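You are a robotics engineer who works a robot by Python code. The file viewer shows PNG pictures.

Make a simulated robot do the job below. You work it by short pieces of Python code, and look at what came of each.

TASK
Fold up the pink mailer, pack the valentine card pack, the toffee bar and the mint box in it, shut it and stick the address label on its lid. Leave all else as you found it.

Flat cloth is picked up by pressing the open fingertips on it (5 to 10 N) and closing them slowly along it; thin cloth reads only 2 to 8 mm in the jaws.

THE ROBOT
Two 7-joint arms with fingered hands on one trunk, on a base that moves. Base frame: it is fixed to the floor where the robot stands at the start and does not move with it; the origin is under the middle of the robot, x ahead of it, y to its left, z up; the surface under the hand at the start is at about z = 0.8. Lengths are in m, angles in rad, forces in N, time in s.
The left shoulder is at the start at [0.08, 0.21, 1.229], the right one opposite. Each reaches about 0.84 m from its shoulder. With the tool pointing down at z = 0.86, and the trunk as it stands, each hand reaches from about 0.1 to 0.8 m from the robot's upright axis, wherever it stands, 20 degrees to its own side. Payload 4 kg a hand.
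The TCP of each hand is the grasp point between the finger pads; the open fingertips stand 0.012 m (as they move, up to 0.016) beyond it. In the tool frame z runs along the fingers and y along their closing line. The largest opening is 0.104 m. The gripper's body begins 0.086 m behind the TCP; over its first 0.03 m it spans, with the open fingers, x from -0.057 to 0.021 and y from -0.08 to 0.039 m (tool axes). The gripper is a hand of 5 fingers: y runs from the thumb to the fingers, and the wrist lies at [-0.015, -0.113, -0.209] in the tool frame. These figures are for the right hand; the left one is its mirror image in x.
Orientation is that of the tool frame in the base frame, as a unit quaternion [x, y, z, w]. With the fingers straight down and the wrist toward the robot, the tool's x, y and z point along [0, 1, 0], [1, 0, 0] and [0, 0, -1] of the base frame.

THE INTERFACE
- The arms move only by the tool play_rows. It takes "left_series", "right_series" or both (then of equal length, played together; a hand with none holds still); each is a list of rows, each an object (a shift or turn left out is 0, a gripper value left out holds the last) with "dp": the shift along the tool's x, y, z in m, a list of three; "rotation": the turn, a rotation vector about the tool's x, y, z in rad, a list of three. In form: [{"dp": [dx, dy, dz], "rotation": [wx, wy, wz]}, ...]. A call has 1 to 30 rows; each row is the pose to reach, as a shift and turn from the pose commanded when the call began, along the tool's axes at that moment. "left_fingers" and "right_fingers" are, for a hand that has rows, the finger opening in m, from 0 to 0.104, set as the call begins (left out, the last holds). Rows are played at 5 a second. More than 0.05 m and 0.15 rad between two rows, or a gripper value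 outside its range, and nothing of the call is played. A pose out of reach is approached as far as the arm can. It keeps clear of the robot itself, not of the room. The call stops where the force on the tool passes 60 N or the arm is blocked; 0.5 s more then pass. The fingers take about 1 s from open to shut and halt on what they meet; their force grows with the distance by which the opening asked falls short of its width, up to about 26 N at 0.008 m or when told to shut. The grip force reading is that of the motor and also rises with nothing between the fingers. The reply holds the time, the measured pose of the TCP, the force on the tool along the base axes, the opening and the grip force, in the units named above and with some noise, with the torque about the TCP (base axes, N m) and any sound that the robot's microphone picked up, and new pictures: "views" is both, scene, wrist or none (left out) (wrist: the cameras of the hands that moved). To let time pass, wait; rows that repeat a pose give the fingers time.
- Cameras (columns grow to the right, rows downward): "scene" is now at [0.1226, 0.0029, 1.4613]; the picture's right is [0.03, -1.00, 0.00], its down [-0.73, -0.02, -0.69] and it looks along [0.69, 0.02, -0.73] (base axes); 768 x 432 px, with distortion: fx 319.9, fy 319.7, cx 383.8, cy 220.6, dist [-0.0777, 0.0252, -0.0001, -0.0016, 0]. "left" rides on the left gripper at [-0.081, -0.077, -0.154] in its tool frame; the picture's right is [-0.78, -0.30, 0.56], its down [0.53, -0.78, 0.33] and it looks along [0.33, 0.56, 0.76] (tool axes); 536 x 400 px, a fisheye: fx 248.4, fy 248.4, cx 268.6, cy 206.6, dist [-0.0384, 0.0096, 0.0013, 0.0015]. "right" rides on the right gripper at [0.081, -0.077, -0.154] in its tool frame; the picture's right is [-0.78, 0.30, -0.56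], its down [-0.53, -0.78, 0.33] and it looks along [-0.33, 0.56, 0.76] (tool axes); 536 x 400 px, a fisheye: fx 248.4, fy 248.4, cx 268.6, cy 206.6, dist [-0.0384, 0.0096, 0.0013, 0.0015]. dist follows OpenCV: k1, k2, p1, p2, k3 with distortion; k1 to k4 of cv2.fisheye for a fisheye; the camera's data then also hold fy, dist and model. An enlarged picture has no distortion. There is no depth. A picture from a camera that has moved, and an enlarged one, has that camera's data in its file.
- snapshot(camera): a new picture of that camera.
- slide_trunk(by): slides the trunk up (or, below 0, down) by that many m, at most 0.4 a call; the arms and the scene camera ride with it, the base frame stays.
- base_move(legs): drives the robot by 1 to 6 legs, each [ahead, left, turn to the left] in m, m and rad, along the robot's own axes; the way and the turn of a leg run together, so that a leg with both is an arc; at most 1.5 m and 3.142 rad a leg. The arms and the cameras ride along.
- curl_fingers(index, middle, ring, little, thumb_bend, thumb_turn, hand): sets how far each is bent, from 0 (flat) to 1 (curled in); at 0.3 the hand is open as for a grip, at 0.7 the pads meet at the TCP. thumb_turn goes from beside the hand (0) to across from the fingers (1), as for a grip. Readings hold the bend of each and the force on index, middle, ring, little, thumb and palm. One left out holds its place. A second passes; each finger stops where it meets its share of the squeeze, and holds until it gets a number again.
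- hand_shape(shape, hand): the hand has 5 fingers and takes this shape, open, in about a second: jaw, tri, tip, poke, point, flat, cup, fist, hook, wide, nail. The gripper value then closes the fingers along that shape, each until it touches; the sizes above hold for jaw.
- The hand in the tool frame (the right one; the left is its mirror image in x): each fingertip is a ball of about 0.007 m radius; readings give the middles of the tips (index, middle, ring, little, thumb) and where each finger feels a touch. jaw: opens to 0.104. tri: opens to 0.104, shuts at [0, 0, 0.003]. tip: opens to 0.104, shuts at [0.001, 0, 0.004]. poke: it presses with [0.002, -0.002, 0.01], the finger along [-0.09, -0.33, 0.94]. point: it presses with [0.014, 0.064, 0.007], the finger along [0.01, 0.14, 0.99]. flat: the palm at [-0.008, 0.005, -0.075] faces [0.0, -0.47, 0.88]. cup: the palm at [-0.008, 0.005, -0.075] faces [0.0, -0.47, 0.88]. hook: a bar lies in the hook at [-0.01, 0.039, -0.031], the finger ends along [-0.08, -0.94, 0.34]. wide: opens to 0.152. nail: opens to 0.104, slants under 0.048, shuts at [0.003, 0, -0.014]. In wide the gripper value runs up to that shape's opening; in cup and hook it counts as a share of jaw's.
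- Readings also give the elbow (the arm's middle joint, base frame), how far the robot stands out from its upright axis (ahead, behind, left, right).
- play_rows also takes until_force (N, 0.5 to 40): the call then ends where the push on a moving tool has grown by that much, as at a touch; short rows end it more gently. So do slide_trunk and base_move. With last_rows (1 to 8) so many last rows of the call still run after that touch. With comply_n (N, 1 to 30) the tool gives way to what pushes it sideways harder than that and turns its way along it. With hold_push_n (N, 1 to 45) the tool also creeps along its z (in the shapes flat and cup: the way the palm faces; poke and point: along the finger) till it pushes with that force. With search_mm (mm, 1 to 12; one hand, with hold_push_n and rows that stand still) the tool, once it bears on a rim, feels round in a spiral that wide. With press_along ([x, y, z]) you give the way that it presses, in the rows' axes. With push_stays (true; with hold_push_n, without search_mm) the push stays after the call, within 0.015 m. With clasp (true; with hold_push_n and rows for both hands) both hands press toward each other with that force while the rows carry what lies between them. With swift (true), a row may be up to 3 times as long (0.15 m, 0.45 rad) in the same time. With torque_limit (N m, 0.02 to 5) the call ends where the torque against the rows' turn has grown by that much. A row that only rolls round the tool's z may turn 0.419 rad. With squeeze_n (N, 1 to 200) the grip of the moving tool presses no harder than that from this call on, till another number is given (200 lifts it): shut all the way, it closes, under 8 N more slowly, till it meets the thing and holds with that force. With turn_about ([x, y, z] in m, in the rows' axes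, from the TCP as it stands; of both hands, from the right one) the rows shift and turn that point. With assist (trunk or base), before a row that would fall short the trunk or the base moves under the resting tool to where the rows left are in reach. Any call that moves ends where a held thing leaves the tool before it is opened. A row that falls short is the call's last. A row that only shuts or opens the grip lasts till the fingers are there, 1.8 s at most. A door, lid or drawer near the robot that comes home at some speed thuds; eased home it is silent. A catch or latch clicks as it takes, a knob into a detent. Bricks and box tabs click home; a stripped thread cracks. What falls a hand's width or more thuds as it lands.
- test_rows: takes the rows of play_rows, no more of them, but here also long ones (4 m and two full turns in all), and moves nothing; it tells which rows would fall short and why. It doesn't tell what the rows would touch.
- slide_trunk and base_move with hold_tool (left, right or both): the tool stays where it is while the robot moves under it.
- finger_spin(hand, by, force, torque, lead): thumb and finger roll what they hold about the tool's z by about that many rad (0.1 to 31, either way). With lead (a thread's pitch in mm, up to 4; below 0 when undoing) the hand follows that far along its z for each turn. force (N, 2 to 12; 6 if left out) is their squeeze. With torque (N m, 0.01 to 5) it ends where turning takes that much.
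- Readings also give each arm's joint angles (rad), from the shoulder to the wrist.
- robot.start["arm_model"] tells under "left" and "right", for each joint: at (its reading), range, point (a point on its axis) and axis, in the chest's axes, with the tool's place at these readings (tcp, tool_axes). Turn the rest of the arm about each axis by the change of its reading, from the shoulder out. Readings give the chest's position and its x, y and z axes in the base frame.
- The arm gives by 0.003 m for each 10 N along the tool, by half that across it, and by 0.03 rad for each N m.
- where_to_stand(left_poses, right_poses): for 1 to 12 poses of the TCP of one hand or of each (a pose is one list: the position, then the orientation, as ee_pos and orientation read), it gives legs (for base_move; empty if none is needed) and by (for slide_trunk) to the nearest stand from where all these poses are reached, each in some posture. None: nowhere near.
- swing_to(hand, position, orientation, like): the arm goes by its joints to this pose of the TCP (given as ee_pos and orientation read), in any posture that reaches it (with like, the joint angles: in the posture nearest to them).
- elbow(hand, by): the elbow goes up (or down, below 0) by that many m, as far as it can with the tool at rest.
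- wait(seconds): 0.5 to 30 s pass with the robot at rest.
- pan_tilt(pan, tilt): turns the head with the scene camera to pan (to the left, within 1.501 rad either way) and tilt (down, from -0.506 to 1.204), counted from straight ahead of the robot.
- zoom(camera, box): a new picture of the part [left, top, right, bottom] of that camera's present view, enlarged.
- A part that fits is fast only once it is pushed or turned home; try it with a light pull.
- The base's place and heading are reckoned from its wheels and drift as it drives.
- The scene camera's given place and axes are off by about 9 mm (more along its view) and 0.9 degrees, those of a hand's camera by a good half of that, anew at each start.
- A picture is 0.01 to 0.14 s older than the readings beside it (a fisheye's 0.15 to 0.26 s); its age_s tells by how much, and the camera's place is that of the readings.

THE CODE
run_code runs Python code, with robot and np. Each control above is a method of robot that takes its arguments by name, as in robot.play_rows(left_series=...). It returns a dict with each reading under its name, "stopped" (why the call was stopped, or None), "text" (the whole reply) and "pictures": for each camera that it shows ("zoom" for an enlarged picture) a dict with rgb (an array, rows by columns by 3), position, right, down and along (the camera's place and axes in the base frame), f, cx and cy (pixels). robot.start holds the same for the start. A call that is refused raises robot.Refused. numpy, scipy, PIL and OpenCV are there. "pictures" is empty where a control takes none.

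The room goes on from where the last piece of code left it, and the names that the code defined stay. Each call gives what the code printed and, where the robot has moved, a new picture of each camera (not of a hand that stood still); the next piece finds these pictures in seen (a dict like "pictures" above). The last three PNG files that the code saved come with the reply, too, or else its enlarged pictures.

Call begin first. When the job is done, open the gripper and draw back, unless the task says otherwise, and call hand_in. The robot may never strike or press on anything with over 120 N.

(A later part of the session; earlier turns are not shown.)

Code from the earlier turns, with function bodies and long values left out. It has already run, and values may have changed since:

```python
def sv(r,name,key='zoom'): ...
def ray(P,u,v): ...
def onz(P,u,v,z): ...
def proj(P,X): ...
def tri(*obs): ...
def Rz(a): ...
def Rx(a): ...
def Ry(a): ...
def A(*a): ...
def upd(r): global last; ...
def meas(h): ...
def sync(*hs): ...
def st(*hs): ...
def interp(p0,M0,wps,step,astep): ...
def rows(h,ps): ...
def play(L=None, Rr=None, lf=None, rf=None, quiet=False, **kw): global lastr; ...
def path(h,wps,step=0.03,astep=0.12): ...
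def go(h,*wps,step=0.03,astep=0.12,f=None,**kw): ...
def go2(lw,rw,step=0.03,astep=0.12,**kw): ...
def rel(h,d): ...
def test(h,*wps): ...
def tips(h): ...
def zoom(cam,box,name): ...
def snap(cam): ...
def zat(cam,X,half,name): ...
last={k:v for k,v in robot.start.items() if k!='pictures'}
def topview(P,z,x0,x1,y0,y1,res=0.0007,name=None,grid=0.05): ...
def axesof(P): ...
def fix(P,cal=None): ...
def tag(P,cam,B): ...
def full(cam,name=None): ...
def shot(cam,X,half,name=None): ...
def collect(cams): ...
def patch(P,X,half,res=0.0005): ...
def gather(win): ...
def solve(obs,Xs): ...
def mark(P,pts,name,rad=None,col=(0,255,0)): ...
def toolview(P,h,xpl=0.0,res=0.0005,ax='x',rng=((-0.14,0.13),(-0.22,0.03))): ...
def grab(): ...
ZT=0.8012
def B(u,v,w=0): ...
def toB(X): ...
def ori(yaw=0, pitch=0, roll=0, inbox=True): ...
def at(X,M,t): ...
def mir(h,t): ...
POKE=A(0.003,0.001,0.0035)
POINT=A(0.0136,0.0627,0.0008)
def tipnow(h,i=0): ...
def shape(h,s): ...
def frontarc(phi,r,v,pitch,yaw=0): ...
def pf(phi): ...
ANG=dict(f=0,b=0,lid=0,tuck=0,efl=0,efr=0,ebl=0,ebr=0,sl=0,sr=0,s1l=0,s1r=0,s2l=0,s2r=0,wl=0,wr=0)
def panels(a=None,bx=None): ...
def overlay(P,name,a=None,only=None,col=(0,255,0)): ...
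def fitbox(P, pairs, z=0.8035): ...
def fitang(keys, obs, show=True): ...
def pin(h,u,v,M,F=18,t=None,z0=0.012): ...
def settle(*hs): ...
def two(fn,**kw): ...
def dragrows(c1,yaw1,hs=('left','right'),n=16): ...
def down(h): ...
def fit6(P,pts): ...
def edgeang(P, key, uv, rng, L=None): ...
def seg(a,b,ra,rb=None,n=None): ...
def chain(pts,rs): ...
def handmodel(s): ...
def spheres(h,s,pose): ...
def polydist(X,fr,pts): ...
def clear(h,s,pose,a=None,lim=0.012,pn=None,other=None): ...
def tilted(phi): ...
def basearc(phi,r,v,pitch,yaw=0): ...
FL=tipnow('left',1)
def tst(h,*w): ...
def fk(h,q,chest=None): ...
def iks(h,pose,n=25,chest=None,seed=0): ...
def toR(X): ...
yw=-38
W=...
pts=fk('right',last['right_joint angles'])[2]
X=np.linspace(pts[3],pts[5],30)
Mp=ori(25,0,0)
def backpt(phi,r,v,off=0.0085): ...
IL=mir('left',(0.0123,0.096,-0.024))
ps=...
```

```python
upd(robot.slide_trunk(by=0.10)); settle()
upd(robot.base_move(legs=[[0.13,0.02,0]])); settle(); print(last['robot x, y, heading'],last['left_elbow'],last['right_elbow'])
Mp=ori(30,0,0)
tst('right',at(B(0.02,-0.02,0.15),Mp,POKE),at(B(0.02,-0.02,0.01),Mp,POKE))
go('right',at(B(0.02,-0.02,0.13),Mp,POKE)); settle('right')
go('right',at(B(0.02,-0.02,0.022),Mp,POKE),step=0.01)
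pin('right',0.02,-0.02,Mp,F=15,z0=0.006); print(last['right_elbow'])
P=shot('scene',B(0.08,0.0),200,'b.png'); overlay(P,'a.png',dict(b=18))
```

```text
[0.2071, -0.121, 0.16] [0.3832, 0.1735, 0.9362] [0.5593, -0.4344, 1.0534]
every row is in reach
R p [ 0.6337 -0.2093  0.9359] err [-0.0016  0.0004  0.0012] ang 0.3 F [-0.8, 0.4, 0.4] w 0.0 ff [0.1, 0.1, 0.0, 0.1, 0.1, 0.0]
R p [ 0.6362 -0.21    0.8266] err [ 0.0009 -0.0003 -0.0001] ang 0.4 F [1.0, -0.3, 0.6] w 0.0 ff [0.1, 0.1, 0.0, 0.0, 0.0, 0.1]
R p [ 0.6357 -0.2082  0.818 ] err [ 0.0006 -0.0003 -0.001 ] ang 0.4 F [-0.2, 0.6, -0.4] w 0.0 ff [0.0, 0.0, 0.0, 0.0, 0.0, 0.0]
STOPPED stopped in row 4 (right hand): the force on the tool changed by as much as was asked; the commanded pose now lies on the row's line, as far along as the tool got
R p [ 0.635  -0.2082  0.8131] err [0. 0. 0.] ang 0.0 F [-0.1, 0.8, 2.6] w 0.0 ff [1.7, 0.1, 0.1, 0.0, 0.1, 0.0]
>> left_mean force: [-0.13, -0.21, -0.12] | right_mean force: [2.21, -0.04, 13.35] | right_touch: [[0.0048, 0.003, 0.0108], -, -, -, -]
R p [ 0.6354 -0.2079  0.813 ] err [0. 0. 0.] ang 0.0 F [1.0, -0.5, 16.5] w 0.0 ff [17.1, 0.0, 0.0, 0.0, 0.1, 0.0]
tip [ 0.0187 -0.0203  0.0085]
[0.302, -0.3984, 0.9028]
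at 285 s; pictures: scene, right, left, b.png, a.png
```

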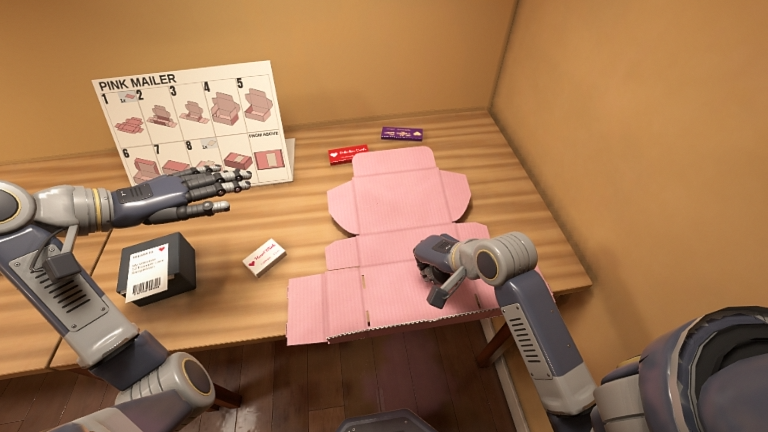

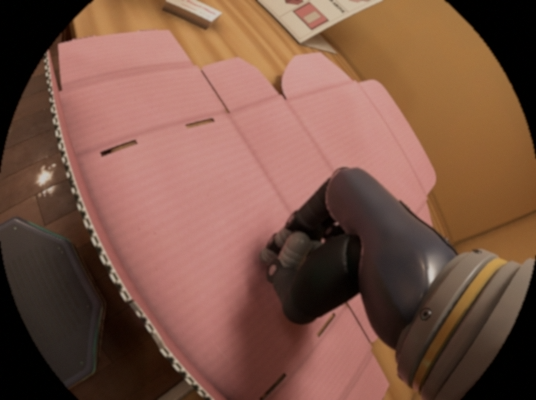

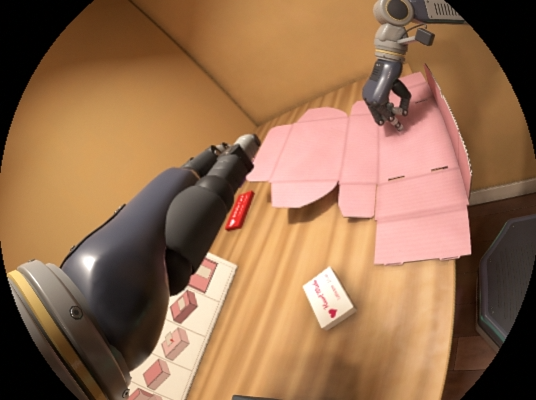

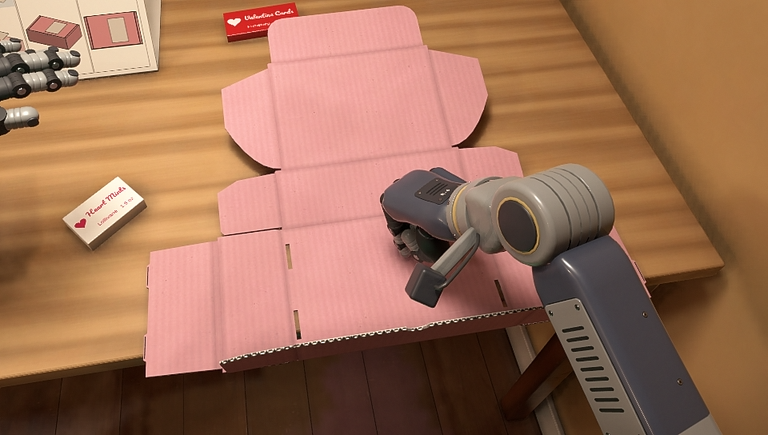

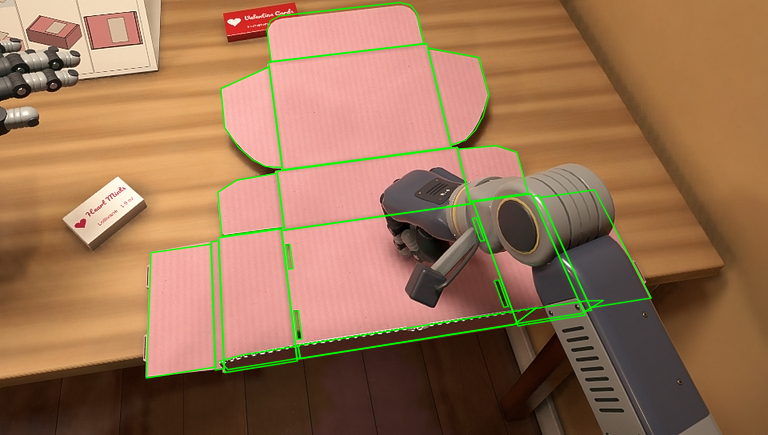

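```python
ANG['b']=17
Ps=full('scene'); Pd=shot('scene',A(0.66,0.38,0.85),70,'a.png'); Pm=shot('scene',A(0.69,0.15,0.81),45,'b.png')
IL=tipnow('left',0)
def sched(phi):
    return ori(-88-np.interp(phi,[17,60],[0,4]),np.interp(phi,[17,50,95],[27,30,30]),np.interp(phi,[17,60,95],[0,-15,-15]))
Wb=[at(B(0.235,0.215,0.12),sched(17),IL),at(B(0.235,0.215,0.025),sched(17),IL),at(B(0.235,0.128,0.025),sched(17),IL)]
arc=[at(backpt(p,0.165,0.125),sched(p),IL) for p in range(15,96,10)]
for ps in Wb: print(clear('left','flat',ps,lim=0.015),'| cam',toB(spheres('left','flat',ps)['cam'][0][0]),'wrist',spheres('left','flat',ps)['wrist'][0][-1])
for p,ps in zip(range(15,96,10),arc): print(p,clear('left','flat',ps,dict(b=p),lim=0.004,other=('poke',meas('right'))),'|',clear('right','poke',meas('right'),dict(b=p),lim=0.01))
tst('left',*Wb,*arc)
```

```text
| cam [0.1529 0.4365 0.162 ] wrist [0.7828 0.33   0.991 ]
 | cam [0.1529 0.4365 0.067 ] wrist [0.7828 0.33   0.896 ]
index/wl:-1 others/wl:3 thumb/wl:5 | cam [0.1529 0.3495 0.067 ] wrist [0.7965 0.2441 0.896 ]
15 index/wl:-9 others/wl:-9 thumb/wl:-7 | index/base:-1 index/table:1
25 index/wl:-9 others/wl:-7 thumb/wl:-2 | index/base:-1 index/table:1
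35 index/wl:-9 others/wl:0 thumb/wl:2 | index/base:-1 index/table:1
45 index/wl:-9 | index/base:-1 index/table:1
55 index/wl:-5 | index/base:-1 index/table:1
65 index/wl:-2 | index/base:-1 index/table:1
75 index/wl:-1 | index/base:-1 index/table:1 others/b:10
85 index/wl:-1 | index/base:-1 others/b:0 index/table:1 others/lid:3 palm/lid:6
95 index/wl:-1 | palm/lid:-11 others/b:-10 others/lid:-10 index/base:-1 index/table:1
left hand would fall short: row 1, 2, 3, 4, 5, 6 (row 1: joint 4 at its end (1 is at the shoulder); short by 0.013 m and 0.035 rad; another posture of the arm reaches the last pose; with assist the robot looks for a place from which the rows are in reach)
at 285 s; pictures: scene, a.png, b.png
```

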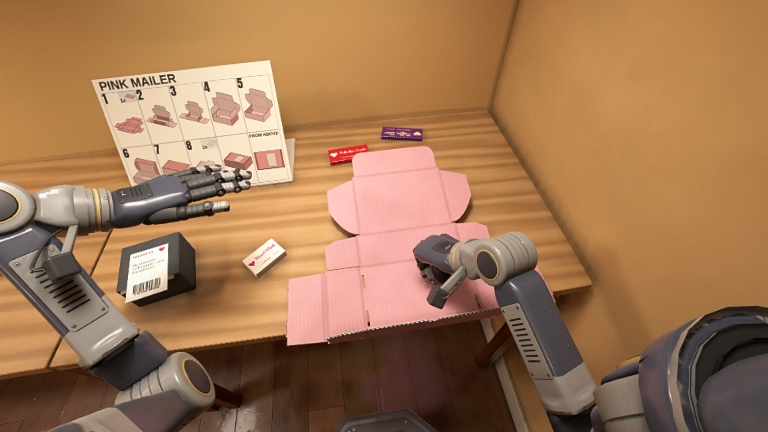

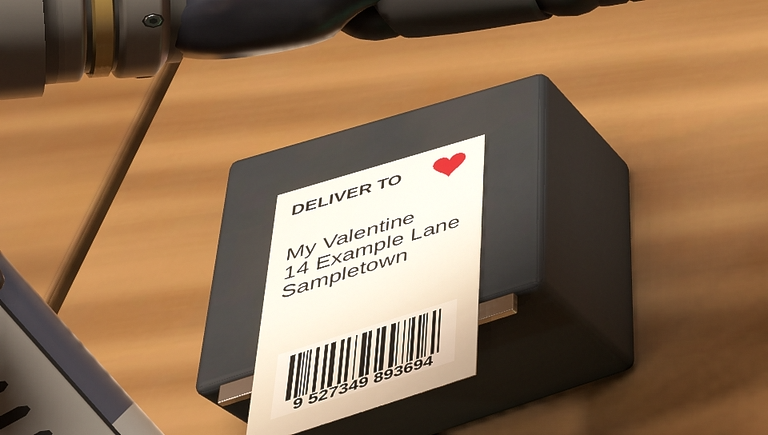

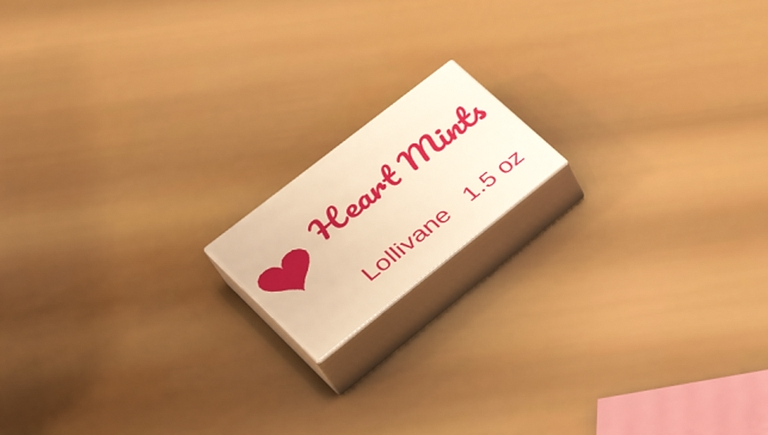

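```python
def height(P,top,bot):
    b=onz(P,*bot,ZT); o,w=ray(P,*top); t=((b-o)[:2]@w[:2])/(w[:2]@w[:2]); return b,(o+w*t)[2]-ZT
print(height(Pd,(541,289),(634,368)),height(Pd,(545,75),(629,168)))
print(height(Pm,(319,364),(340,395)),height(Pm,(569,162),(584,196)))
hm=0.0185
print([onz(Pm,*uv,ZT+hm) for uv in [(204,250),(452,59),(569,162),(319,364)]])
print([onz(Pd,*uv,ZT+0.085) for uv in [(231,163),(545,75),(541,289),(196,390)]])
for yw0 in (-75,-65):
    def sched(phi): return ori(np.interp(phi,[17,65],[yw0,-92]),np.interp(phi,[17,50,95],[27,30,30]),np.interp(phi,[17,60,95],[0,-15,-15]))
    Wb=[at(B(0.225,0.205,0.12),sched(17),IL),at(B(0.225,0.205,0.025),sched(17),IL),at(B(0.225,0.128,0.025),sched(17),IL)]
    arc=[at(backpt(p,0.155,0.125),sched(p),IL) for p in range(15,76,10)]
    for ps in Wb: print(clear('left','flat',ps,lim=0.015),'| cam',spheres('left','flat',ps)['cam'][0][0],'wrist',spheres('left','flat',ps)['wrist'][0][-1])
    for p,ps in zip(range(15,96,10),arc): print(p,clear('left','flat',ps,dict(b=p),lim=0.004,other=('poke',meas('right'))))
    tst('left',*Wb,*arc)
```

```text
(array([0.6149, 0.2854, 0.8012]), np.float64(0.06983954586424157)) (array([0.7137, 0.3255, 0.8012]), np.float64(0.07160504788215194))
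(array([0.6411, 0.1547, 0.8012]), np.float64(0.016424008886986252)) (array([0.7013, 0.1031, 0.8012]), np.float64(0.016742813773262144))
[array([0.6734, 0.1925, 0.8197]), array([0.7339, 0.1412, 0.8197]), array([0.7003, 0.1022, 0.8197]), array([0.64  , 0.1536, 0.8197])]
[array([0.6613, 0.4215, 0.8862]), array([0.7037, 0.3143, 0.8862]), array([0.6053, 0.2746, 0.8862]), array([0.5651, 0.382 , 0.8862])]
 | cam [0.642  0.2222 0.9632] wrist [0.7142 0.3056 0.991 ]
 | cam [0.642  0.2222 0.8682] wrist [0.7142 0.3056 0.896 ]
index/wl:-7 others/wl:-2 thumb/wl:2 | cam [0.6541 0.1462 0.8682] wrist [0.7263 0.2296 0.896 ]
15 others/wl:-9 index/wl:-8 thumb/wl:-4
25 others/wl:-9 index/wl:-8 thumb/wl:1
35 index/wl:-9 others/wl:-3
45 index/wl:-9
55 index/wl:-7
65 index/wl:-2
75 index/wl:-1
every row is in reach
 | cam [0.6141 0.1919 0.9632] wrist [0.6708 0.2866 0.991 ]
 | cam [0.6141 0.1919 0.8682] wrist [0.6708 0.2866 0.896 ]
index/wl:-9 others/wl:-4 thumb/wl:-2 | cam [0.6262 0.1159 0.8682] wrist [0.6829 0.2106 0.896 ]
15 index/wl:-9 others/wl:-8 thumb/wl:-4
25 index/wl:-9 others/wl:-9 thumb/wl:3
35 index/wl:-8 others/wl:-6
45 index/wl:-9 others/wl:2
55 index/wl:-8
65 index/wl:-2
75 index/wl:-1
every row is in reach
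at 285 s; pictures: scene
```

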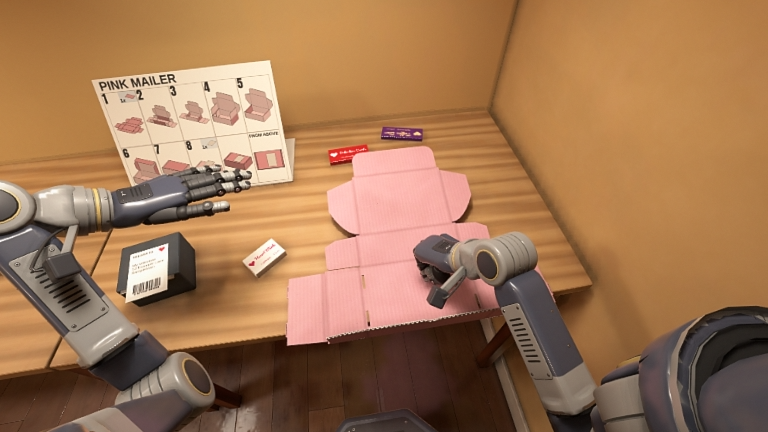

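```python
DISP=np.array([[0.6713,0.4335],[0.7137,0.3255],[0.6149,0.2854],[0.5725,0.3934]])
MINT=np.array([[0.6745,0.1935],[0.735,0.142],[0.7013,0.1031],[0.6411,0.1547]])
def obst(h,s,ps):
    out={}
    for nm,Q,zt in (('disp',DISP,0.875),('mint',MINT,0.818)):
        d=9
        for k,(X,r) in spheres(h,s,ps).items():
            Y=X.copy(); Y[:,2]=np.maximum(Y[:,2],zt)
            d=min(d,(polydist(Y,(A(0,0,zt),np.eye(3)),np.c_[Q,np.full(4,zt)])-r).min())
        out[nm]=round(float(d),3)
    return out
def sched(phi): return ori(np.interp(phi,[17,25,65],[-65,-65,-92]),np.interp(phi,[17,40,95],[17,27,30]),np.interp(phi,[17,60,95],[0,-15,-15]))
Wb=[at(B(0.22,0.198,0.12),sched(17),IL),at(B(0.22,0.198,0.02),sched(17),IL),at(B(0.225,0.152,0.018),sched(17),IL)]
arc=[at(backpt(p,0.158,np.interp(p,[12,45],[0.15,0.12])),sched(p),IL) for p in range(15,76,10)]
for ps in Wb: print(clear('left','flat',ps,lim=0.015),obst('left','flat',ps))
for p,ps in zip(range(15,96,10),arc): print(p,clear('left','flat',ps,dict(b=p),lim=0.004,other=('poke',meas('right'))),obst('left','flat',ps))
tst('left',*Wb,*arc)
go('left',Wb[0]); print(last['left_elbow'])
```

```text
{'disp': 0.115, 'mint': 0.115}
others/table:12 index/table:13 {'disp': 0.025, 'mint': 0.018}
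index/wl:1 others/wl:8 others/table:10 index/table:11 {'disp': 0.057, 'mint': 0.026}
15 index/wl:-8 others/wl:-8 {'disp': 0.071, 'mint': 0.044}
25 others/wl:-9 index/wl:-8 {'disp': 0.077, 'mint': 0.06}
35 index/wl:-8 others/wl:-8 {'disp': 0.077, 'mint': 0.071}
45 index/wl:-9 others/wl:-2 {'disp': 0.087, 'mint': 0.083}
55 index/wl:-10 {'disp': 0.098, 'mint': 0.099}
65 index/wl:-2 {'disp': 0.111, 'mint': 0.111}
75 index/wl:-1 {'disp': 0.113, 'mint': 0.119}
every row is in reach
>> right_touch: [[0.0051, 0.0037, 0.011], -, -, -, -]
L p [0.76   0.1171 0.87  ] err [ 0.0017  0.0002 -0.0002] ang 0.3 F [-0.4, -0.5, -0.3] w 0.0 ff [0.0, 0.0, 0.1, 0.0, 0.0, 0.1]
[0.4048, 0.1681, 0.9476]
at 287 s; pictures: scene, left
```

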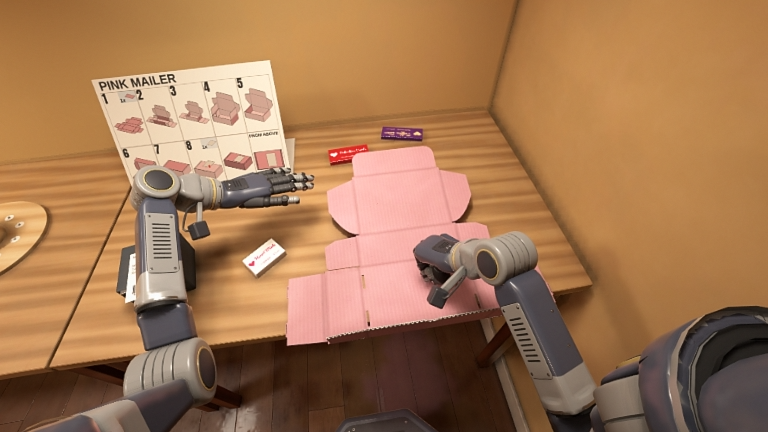

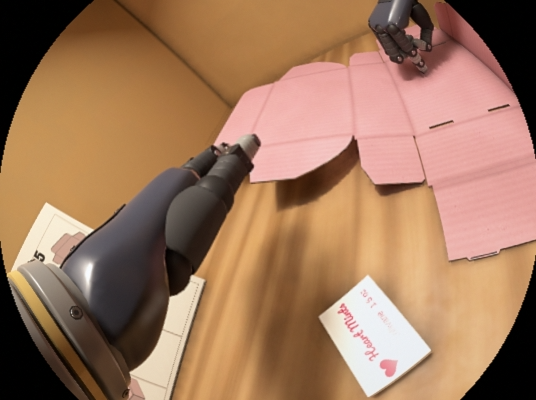

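```python
upd(robot.elbow(hand='left',by=0.12)); print(last['left_elbow'])
go('left',at(B(0.22,0.198,0.05),sched(17),IL),step=0.015); print(last['left_elbow'])
go('left',Wb[1],Wb[2],step=0.008); print(last['left_elbow'],toB(tips('left')))
shot('left',tips('left')[0],90,'a.png')
```

```text
[0.3863, 0.3322, 1.0606]
>> right_touch: [[0.0055, 0.0034, 0.011], -, -, -, -]
L p [0.7592 0.1186 0.8008] err [0.0009 0.0017 0.0006] ang 0.2 F [-0.4, -0.9, -0.1] w 0.0 ff [0.1, 0.1, 0.0, 0.0, 0.0, 0.1]
[0.3827, 0.3087, 1.0289]
>> right_touch: [[0.0057, 0.0038, 0.0107], -, -, -, -]
L p [0.7702 0.0725 0.7685] err [-0.0003  0.0002  0.0003] ang 0.4 F [0.2, 0.5, 1.0] w 0.0 ff [0.0, 0.0, 0.0, 0.0, 0.0, 0.0]
[0.4025, 0.285, 1.0135] [[0.2248 0.1523 0.0184]
 [0.2484 0.1522 0.0176]
 [0.2631 0.171  0.0138]
 [0.2742 0.2011 0.0246]
 [0.1792 0.1804 0.0281]]
at 293 s; pictures: scene, left, a.png
```

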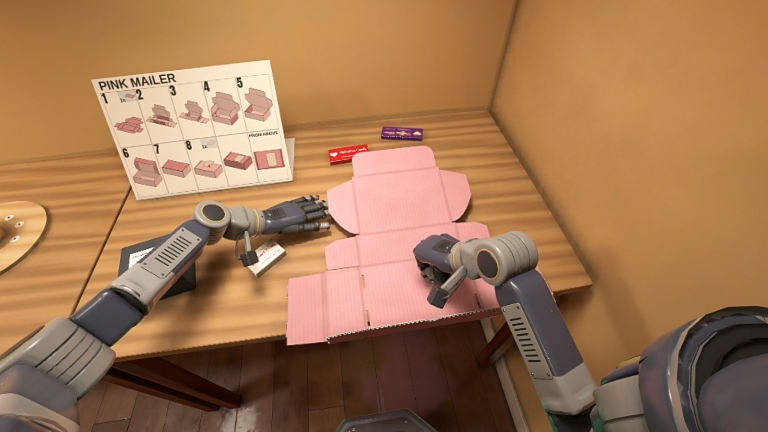

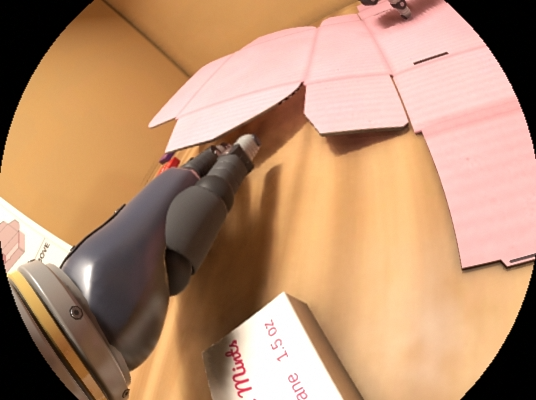

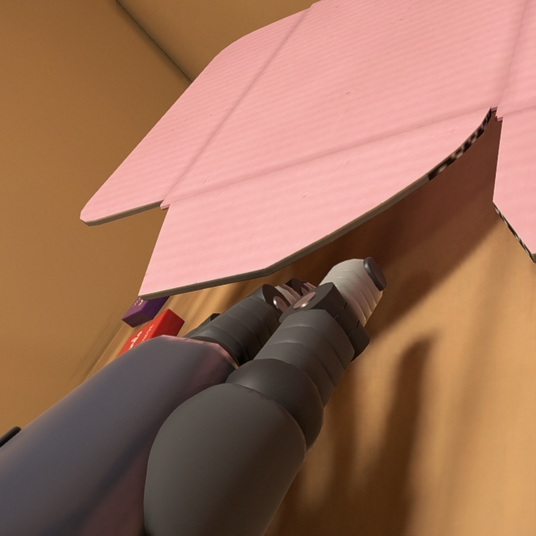

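```python
ps=path('left',arc[:4],step=0.008); play(L=ps+[ps[-1]]*3); st(); print(last['left_elbow'])
P=shot('scene',B(0.1,0.05,0.05),170,'b.png'); overlay(P,'a.png',dict(b=45))
```

```text
>> left_mean force: [-0.23, 1.92, -1.51] | left_touch: [[-0.0195, 0.0685, -0.0572], -, -, -, [-0.0327, 0.0531, -0.047]] | right_mean force: [1.88, -1.38, 15.07] | right_touch: [[0.0046, 0.0043, 0.0106], -, -, -, -]
L p [0.7576 0.0307 0.8427] err [0.0008 0.0017 0.0008] ang 0.3 F [0.0, 1.9, -1.6] w 0.096 ff [2.9, 0.0, 0.0, 0.0, 1.3, 0.0]
R p [ 0.6373 -0.2078  0.8137] err [0.0019 0.0001 0.0007] ang 0.3 F [2.0, -1.1, 14.8] w 0.0 ff [14.9, 0.0, 0.0, 0.0, 0.0, 0.0]
[0.4304, 0.2741, 1.026]
at 297 s; pictures: scene, left, b.png, a.png
```

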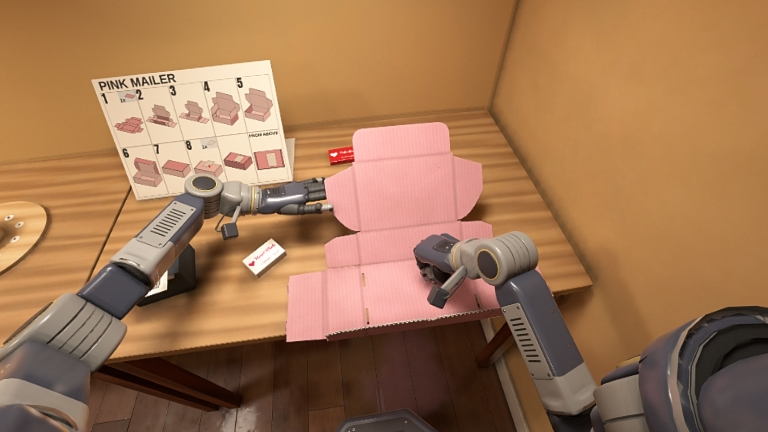

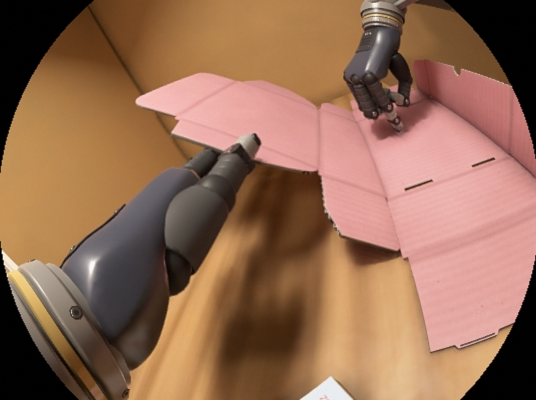

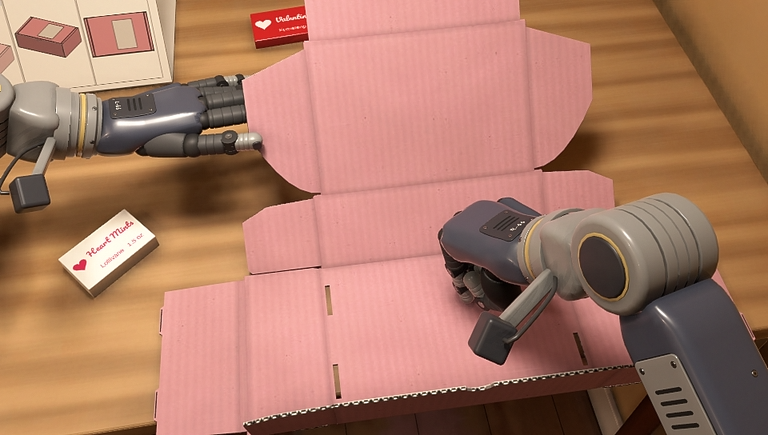

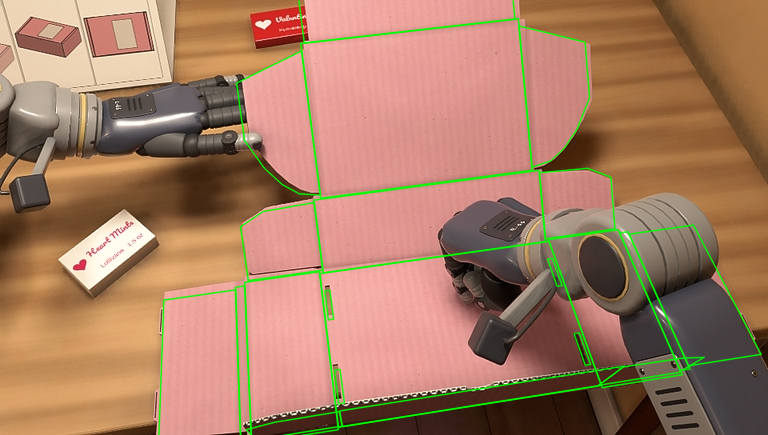

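```python
def sched(phi): return ori(np.interp(phi,[45,75],[-78,-85]),np.interp(phi,[45,95],[30,33]),np.interp(phi,[45,75],[-10,-15]))
arc=[at(backpt(p,0.158,0.14),sched(p),IL) for p in (45,55,65,75)]
ps=path('left',arc[:1],step=0.006); play(L=ps+[ps[-1]]*2); st()
ps=path('left',arc[1:],step=0.008); play(L=ps+[ps[-1]]*3); st(); print(last['left_elbow'])
P=shot('scene',B(0.1,0.05,0.1),190,'b.png'); overlay(P,'a.png',dict(b=75))
```

```text
>> left_mean force: [0.72, 0.46, -1.03] | left_touch: [[-0.0177, 0.0788, -0.0499], -, -, -, -] | right_mean force: [2.82, -0.52, 14.29] | right_touch: [[0.0047, 0.0027, 0.0108], -, -, -, -]
L p [0.7546 0.0456 0.8396] err [0.0012 0.0004 0.0012] ang 0.2 F [0.8, 0.2, -1.6] w 0.096 ff [1.2, 0.0, 0.1, 0.1, 0.1, 0.0]
R p [ 0.6377 -0.2077  0.8132] err [0.0023 0.0002 0.0002] ang 0.2 F [4.1, 0.2, 12.7] w 0.0 ff [13.2, 0.0, 0.1, 0.0, 0.0, 0.1]
>> left_mean force: [1.28, 0.66, -1.15] | left_touch: [[-0.0181, 0.0986, -0.0241], -, -, -, -] | right_mean force: [1.11, 0.31, 15.73] | right_touch: [[0.0068, -0.0058, 0.0084], -, -, -, -]
L p [0.6887 0.0344 0.8814] err [0.0007 0.001  0.    ] ang 0.4 F [2.9, 1.6, -1.1] w 0.0 ff [1.7, 0.0, 0.0, 0.0, 0.0, 0.0]
R p [ 0.636  -0.2064  0.8111] err [ 0.0006  0.0015 -0.0019] ang 0.6 F [0.2, -0.4, 15.7] w 0.0 ff [15.1, 0.1, 0.0, 0.0, 0.1, 0.0]
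[0.3846, 0.3051, 1.0206]
at 303 s; pictures: scene, right, left, b.png, a.png
```

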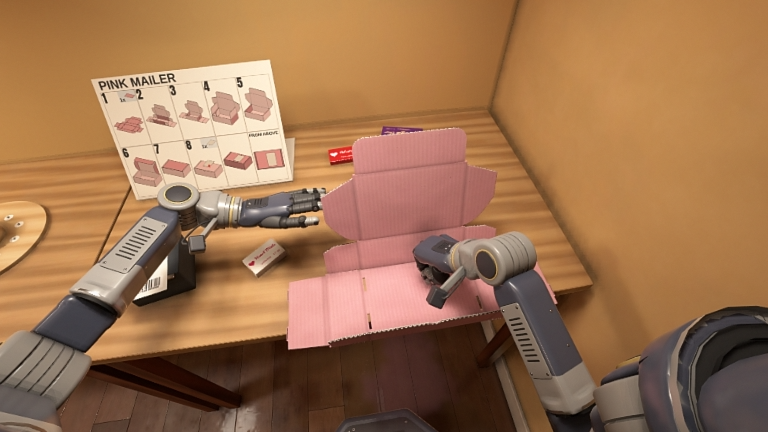

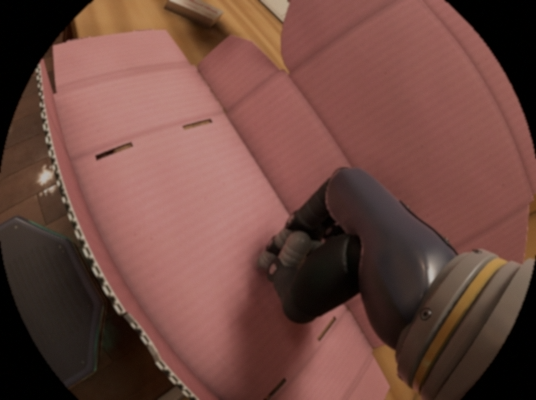

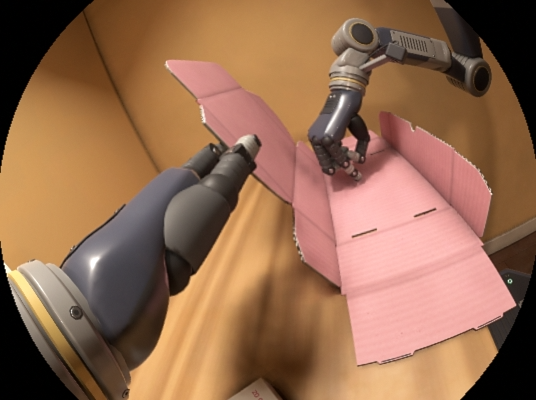

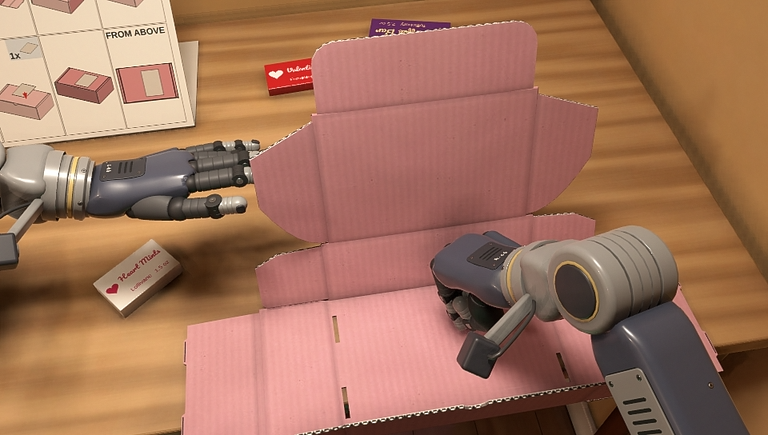

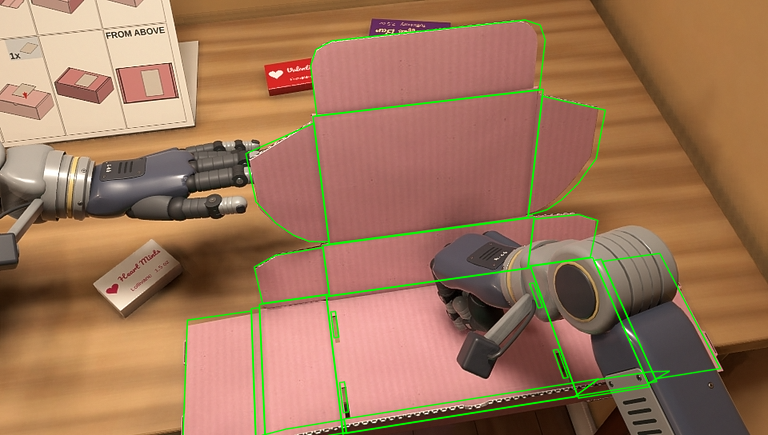

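```python
ps=path('left',[at(backpt(p,0.158,0.14),sched(p),IL) for p in (65,55,45)]+[at(backpt(36,0.158,0.15),sched(45),IL)],step=0.012); play(L=ps,quiet=True); st()
PN=[{k:v for k,v in panels(dict(b=b,f=ff)).items() if k in('b','ebr','wr','lid','tuck','f','efr')} for b,ff in ((90,80),(110,85),(125,90),(137,80))]
def mind(h,s,ps,pns):
    S=spheres(h,s,ps); X=np.concatenate([v[0] for v in S.values()]); r=np.concatenate([v[1] for v in S.values()])
    return min((polydist(X,*p)-r).min() for pn in pns for p in pn.values())
res=[]
for v in (-0.13,-0.15,-0.17):
  for u in (-0.01,0.005):
    for yaw in (0,20,40,60):
      for pt in (-10,5,20):
        for roll in (10,20,30,40):
            ps=at(B(u,v,0.0095),ori(yaw,pt,roll),POKE); S=spheres('right','poke',ps)
            low=min((S[k][0][:,2]-S[k][1]).min() for k in ('thumb','others'))-ZT
            wy=S['wrist'][0][-1]
            if low>0.012 and wy[1]>-0.52: res.append((round(mind('right','poke',ps,PN),3),u,v,yaw,pt,roll,wy.round(2)))
res.sort(key=lambda x:-x[0])
for v in (-0.13,-0.15,-0.17): print(*[r for r in res if r[2]==v][:5],sep='\n')
P=shot('scene',B(0.1,0.05,0.1),190,'b.png')
```

```text
L p [0.7681 0.0581 0.8177] err [ 0.0014  0.0007 -0.001 ] ang 0.3 F [0.8, -0.1, -0.3] w 0.0 ff [0.4, 0.0, 0.0, 0.1, 0.0, 0.0]
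R p [ 0.6336 -0.208   0.8153] err [-0.0018 -0.0001  0.0023] ang 0.5 F [-4.8, -3.0, 15.8] w 0.0 ff [16.1, 0.1, 0.0, 0.0, 0.0, 0.1]
(np.float64(-0.003), -0.01, -0.13, 20, 20, 30, array([ 0.51, -0.49,  0.94]))
(np.float64(-0.006), -0.01, -0.13, 0, 5, 30, array([ 0.51, -0.46,  0.98]))
(np.float64(-0.009), -0.01, -0.13, 0, -10, 30, array([ 0.57, -0.46,  1.  ]))
(np.float64(-0.009), -0.01, -0.13, 20, 5, 30, array([ 0.56, -0.49,  0.98]))
(np.float64(-0.009), 0.005, -0.13, 0, 5, 30, array([ 0.52, -0.45,  0.98]))
(np.float64(0.003), -0.01, -0.15, 0, 5, 30, array([ 0.51, -0.48,  0.98]))
(np.float64(0.002), 0.005, -0.15, 0, 20, 30, array([ 0.48, -0.46,  0.94]))
(np.float64(0.001), -0.01, -0.15, 20, 20, 30, array([ 0.51, -0.51,  0.94]))
(np.float64(-0.001), -0.01, -0.15, 0, 5, 20, array([ 0.51, -0.45,  0.99]))
(np.float64(-0.002), -0.01, -0.15, 20, 20, 20, array([ 0.5 , -0.49,  0.96]))
(np.float64(0.007), -0.01, -0.17, 20, 20, 20, array([ 0.51, -0.51,  0.96]))
(np.float64(0.006), 0.005, -0.17, 0, 5, 30, array([ 0.53, -0.49,  0.98]))
(np.float64(0.006), 0.005, -0.17, 0, 20, 30, array([ 0.48, -0.48,  0.94]))
(np.float64(0.005), -0.01, -0.17, 0, -10, 30, array([ 0.57, -0.5 ,  1.  ]))
(np.float64(0.005), -0.01, -0.17, 0, 5, 30, array([ 0.52, -0.5 ,  0.98]))
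at 306 s; pictures: scene, right, left, b.png
```

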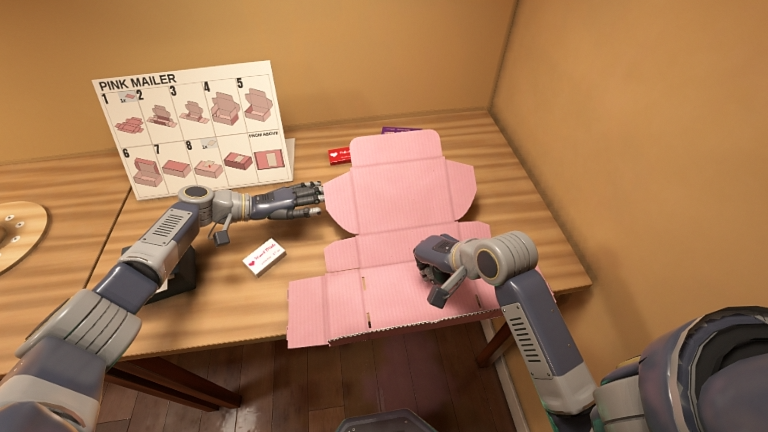

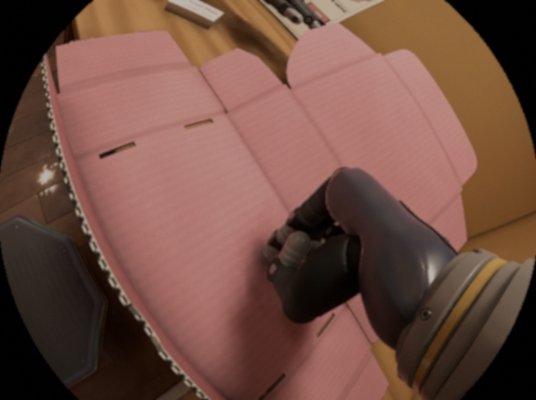

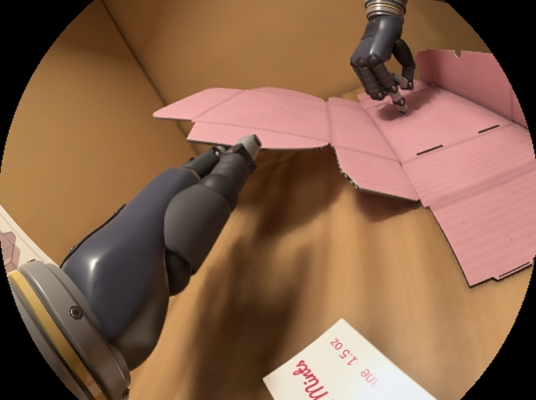

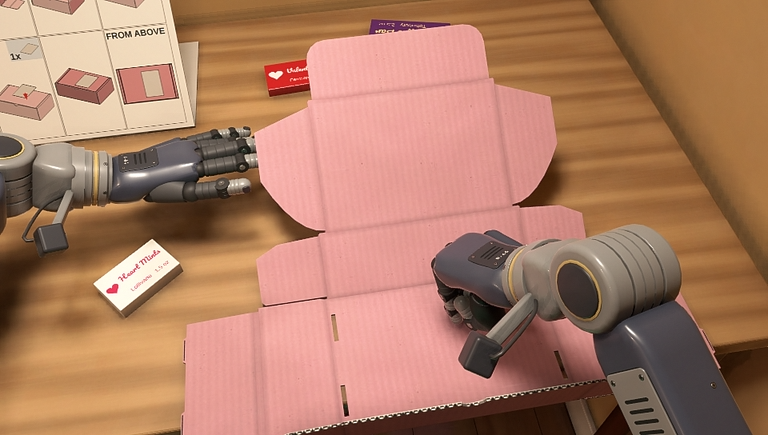

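```python
PN=[{k:v for k,v in panels(dict(b=b,f=80)).items() if k in('b','ebr','wr','lid','tuck','f','efr')} for b in (90,115,136)]
res=[]
for s,T in (('point',POINT),('flat1',A(0.0123,0.096,-0.024))):
 for v in (-0.13,-0.16,-0.18):
  for u in (0.0,):
    for yaw in (20,40,55,70):
      for pt in ((0,10,20,30) if s=='point' else (-25,-15,-5,5)):
        for roll in (-15,0,15,30):
            ps=at(B(u,v,0.0095),ori(yaw,pt,roll),T); S=spheres('right',s,ps)
            low=min((S[k][0][:,2]-S[k][1]).min() for k in ('thumb','others'))-ZT
            wy=S['wrist'][0][-1]
            if low>0.012 and wy[1]>-0.53: res.append((round(float(mind('right',s,ps,PN)),3),s,u,v,yaw,pt,roll,wy.round(2)))
res.sort(key=lambda x:-x[0])
for v in (-0.13,-0.16,-0.18): print(*[r for r in res if r[3]==v][:5],sep='\n')
```

```text
(0.019, 'flat1', 0.0, -0.13, 55, -5, 15, array([ 0.62, -0.53,  1.  ]))
(0.016, 'flat1', 0.0, -0.13, 70, -5, 0, array([ 0.62, -0.51,  1.01]))
(0.014, 'flat1', 0.0, -0.13, 70, -5, -15, array([ 0.57, -0.5 ,  1.01]))
(0.013, 'flat1', 0.0, -0.13, 55, -5, 0, array([ 0.57, -0.5 ,  1.01]))
(0.013, 'flat1', 0.0, -0.13, 70, -5, 15, array([ 0.67, -0.52,  1.  ]))
(0.027, 'flat1', 0.0, -0.16, 40, -15, 15, array([ 0.6 , -0.52,  1.03]))
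(0.024, 'flat1', 0.0, -0.16, 70, -15, 0, array([ 0.63, -0.5 ,  1.04]))
(0.022, 'flat1', 0.0, -0.16, 55, -15, 0, array([ 0.59, -0.5 ,  1.04]))
(0.022, 'flat1', 0.0, -0.16, 55, -15, 15, array([ 0.65, -0.52,  1.03]))
(0.018, 'flat1', 0.0, -0.16, 20, -15, 15, array([ 0.54, -0.5 ,  1.03]))
(0.029, 'flat1', 0.0, -0.18, 70, -15, 0, array([ 0.64, -0.52,  1.04]))
(0.028, 'flat1', 0.0, -0.18, 55, -25, 0, array([ 0.62, -0.48,  1.07]))
(0.027, 'flat1', 0.0, -0.18, 40, -25, 15, array([ 0.64, -0.51,  1.05]))
(0.027, 'flat1', 0.0, -0.18, 55, -15, 0, array([ 0.6 , -0.52,  1.04]))
(0.027, 'flat1', 0.0, -0.18, 70, -15, -15, array([ 0.58, -0.51,  1.04]))
at 306 s; pictures: none, as the robot has not moved
```

```python
def flat1(h):
    upd(robot.curl_fingers(index=0,middle=1,ring=1,little=1,thumb_bend=0.32,thumb_turn=0,hand=h)); upd(robot.wait(seconds=0.6)); print(h,last[h+'_fingertips'])
go('right',rel('right',[0,0,0.035]),step=0.01); settle('right')
go('right',rel('right',[-0.01,-0.03,0.09]),at(B(-0.05,-0.2,0.15),ori(45,-5,0),POKE))
upd(robot.hand_shape(shape='flat',hand='right')); flat1('right'); IR=tipnow('right',0)
Mp=ori(60,-12,5)
tst('right',at(B(0,-0.145,0.13),Mp,IR),at(B(0,-0.145,0.01),Mp,IR))
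go('right',at(B(0,-0.145,0.12),Mp,IR)); settle('right'); print(last['right_elbow'])
P=shot('scene',B(0.05,0.0,0.05),190,'b.png'); overlay(P,'a.png',dict(b=38))
```

```text
>> left_touch: [[-0.0168, 0.0848, -0.0478], -, -, -, -]
R p [ 0.6365 -0.2088  0.8439] err [ 0.0011 -0.0009 -0.0041] ang 0.9 F [-0.5, 0.4, 0.8] w 0.0 ff [0.0, 0.0, 0.0, 0.0, 0.1, 0.0]
>> left_touch: [[-0.017, 0.0818, -0.0471], -, -, -, -]
R p [ 0.5947 -0.3975  0.9542] err [-0.0007  0.0003 -0.0006] ang 0.3 F [0.3, 0.1, -0.5] w 0.0 ff [0.0, 0.0, 0.0, 0.0, 0.0, 0.0]
right [[0.0126, 0.0962, -0.0252], [-0.0097, -0.0114, -0.0112], [-0.0238, -0.0173, -0.0165], [-0.0392, -0.0155, -0.0288], [0.1081, -0.0263, -0.0789]]
every row is in reach
R p [ 0.6101 -0.43    0.9138] err [ 0.0002  0.0004 -0.0017] ang 0.4 F [0.3, 0.1, -0.5] w 0.1501 ff [0.0, 0.0, 0.0, 0.1, 0.1, 0.1]
[0.3474, -0.554, 1.0107]
at 317 s; pictures: scene, right, b.png, a.png
```

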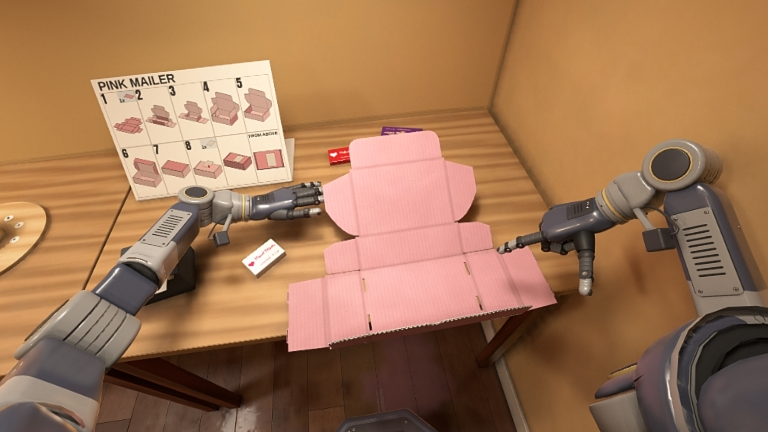

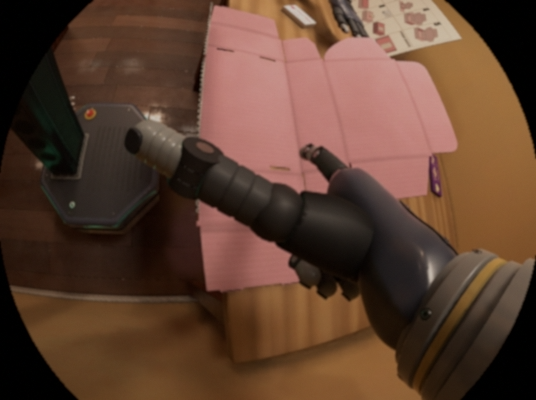

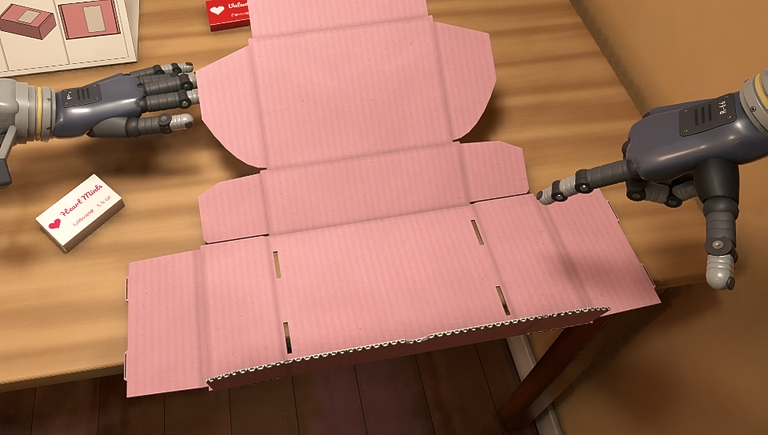

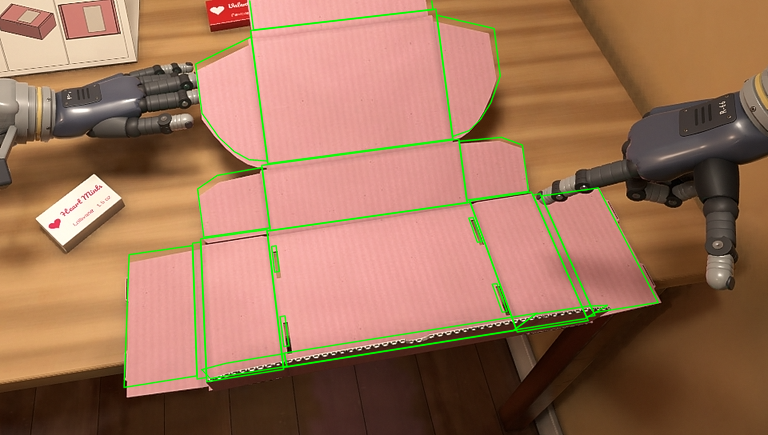

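```python
def curl(h,**k):
    upd(robot.curl_fingers(hand=h,**k)); upd(robot.wait(seconds=0.6)); print(k,last[h+'_bend'],last[h+'_fingertips'])
curl('right',thumb_bend=1.0,thumb_turn=0.0)
curl('right',thumb_bend=0.7,thumb_turn=0.0)
curl('right',thumb_bend=0.7,thumb_turn=0.4)
shape('right','point'); curl('right',index=0)
shot('scene',meas('right')[0],90,'a.png')
```

```text
{'thumb_bend': 1.0, 'thumb_turn': 0.0} [0.0, 1.0, 1.0, 1.0, 1.0, 0.48] [[0.0126, 0.0962, -0.0252], [-0.0103, -0.0066, -0.0565], [-0.0249, -0.0098, -0.061], [-0.0389, -0.0098, -0.0681], [0.0391, 0.0399, -0.0456]]
{'thumb_bend': 0.7, 'thumb_turn': 0.0} [0.0, 1.0, 1.0, 1.0, 0.78, 0.26] [[0.0126, 0.0962, -0.0252], [-0.0103, -0.0066, -0.0565], [-0.0249, -0.0098, -0.061], [-0.0389, -0.0098, -0.0681], [0.0793, 0.0079, -0.0391]]
{'thumb_bend': 0.7, 'thumb_turn': 0.4} [0.0, 1.0, 1.0, 1.0, 0.77, 0.46] [[0.0126, 0.0962, -0.0252], [-0.0103, -0.0066, -0.0565], [-0.0249, -0.0098, -0.061], [-0.0389, -0.0098, -0.0681], [0.065, 0.0017, -0.0214]]
{'index': 0} [0.0, 1.0, 1.0, 1.0, 0.98, 0.87] [[0.0123, 0.0967, -0.0241], [-0.0103, -0.0066, -0.0565], [-0.0249, -0.0098, -0.061], [-0.0368, -0.0097, -0.0669], [0.0167, 0.0298, -0.026]]
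at 325 s; pictures: scene, right, a.png
```

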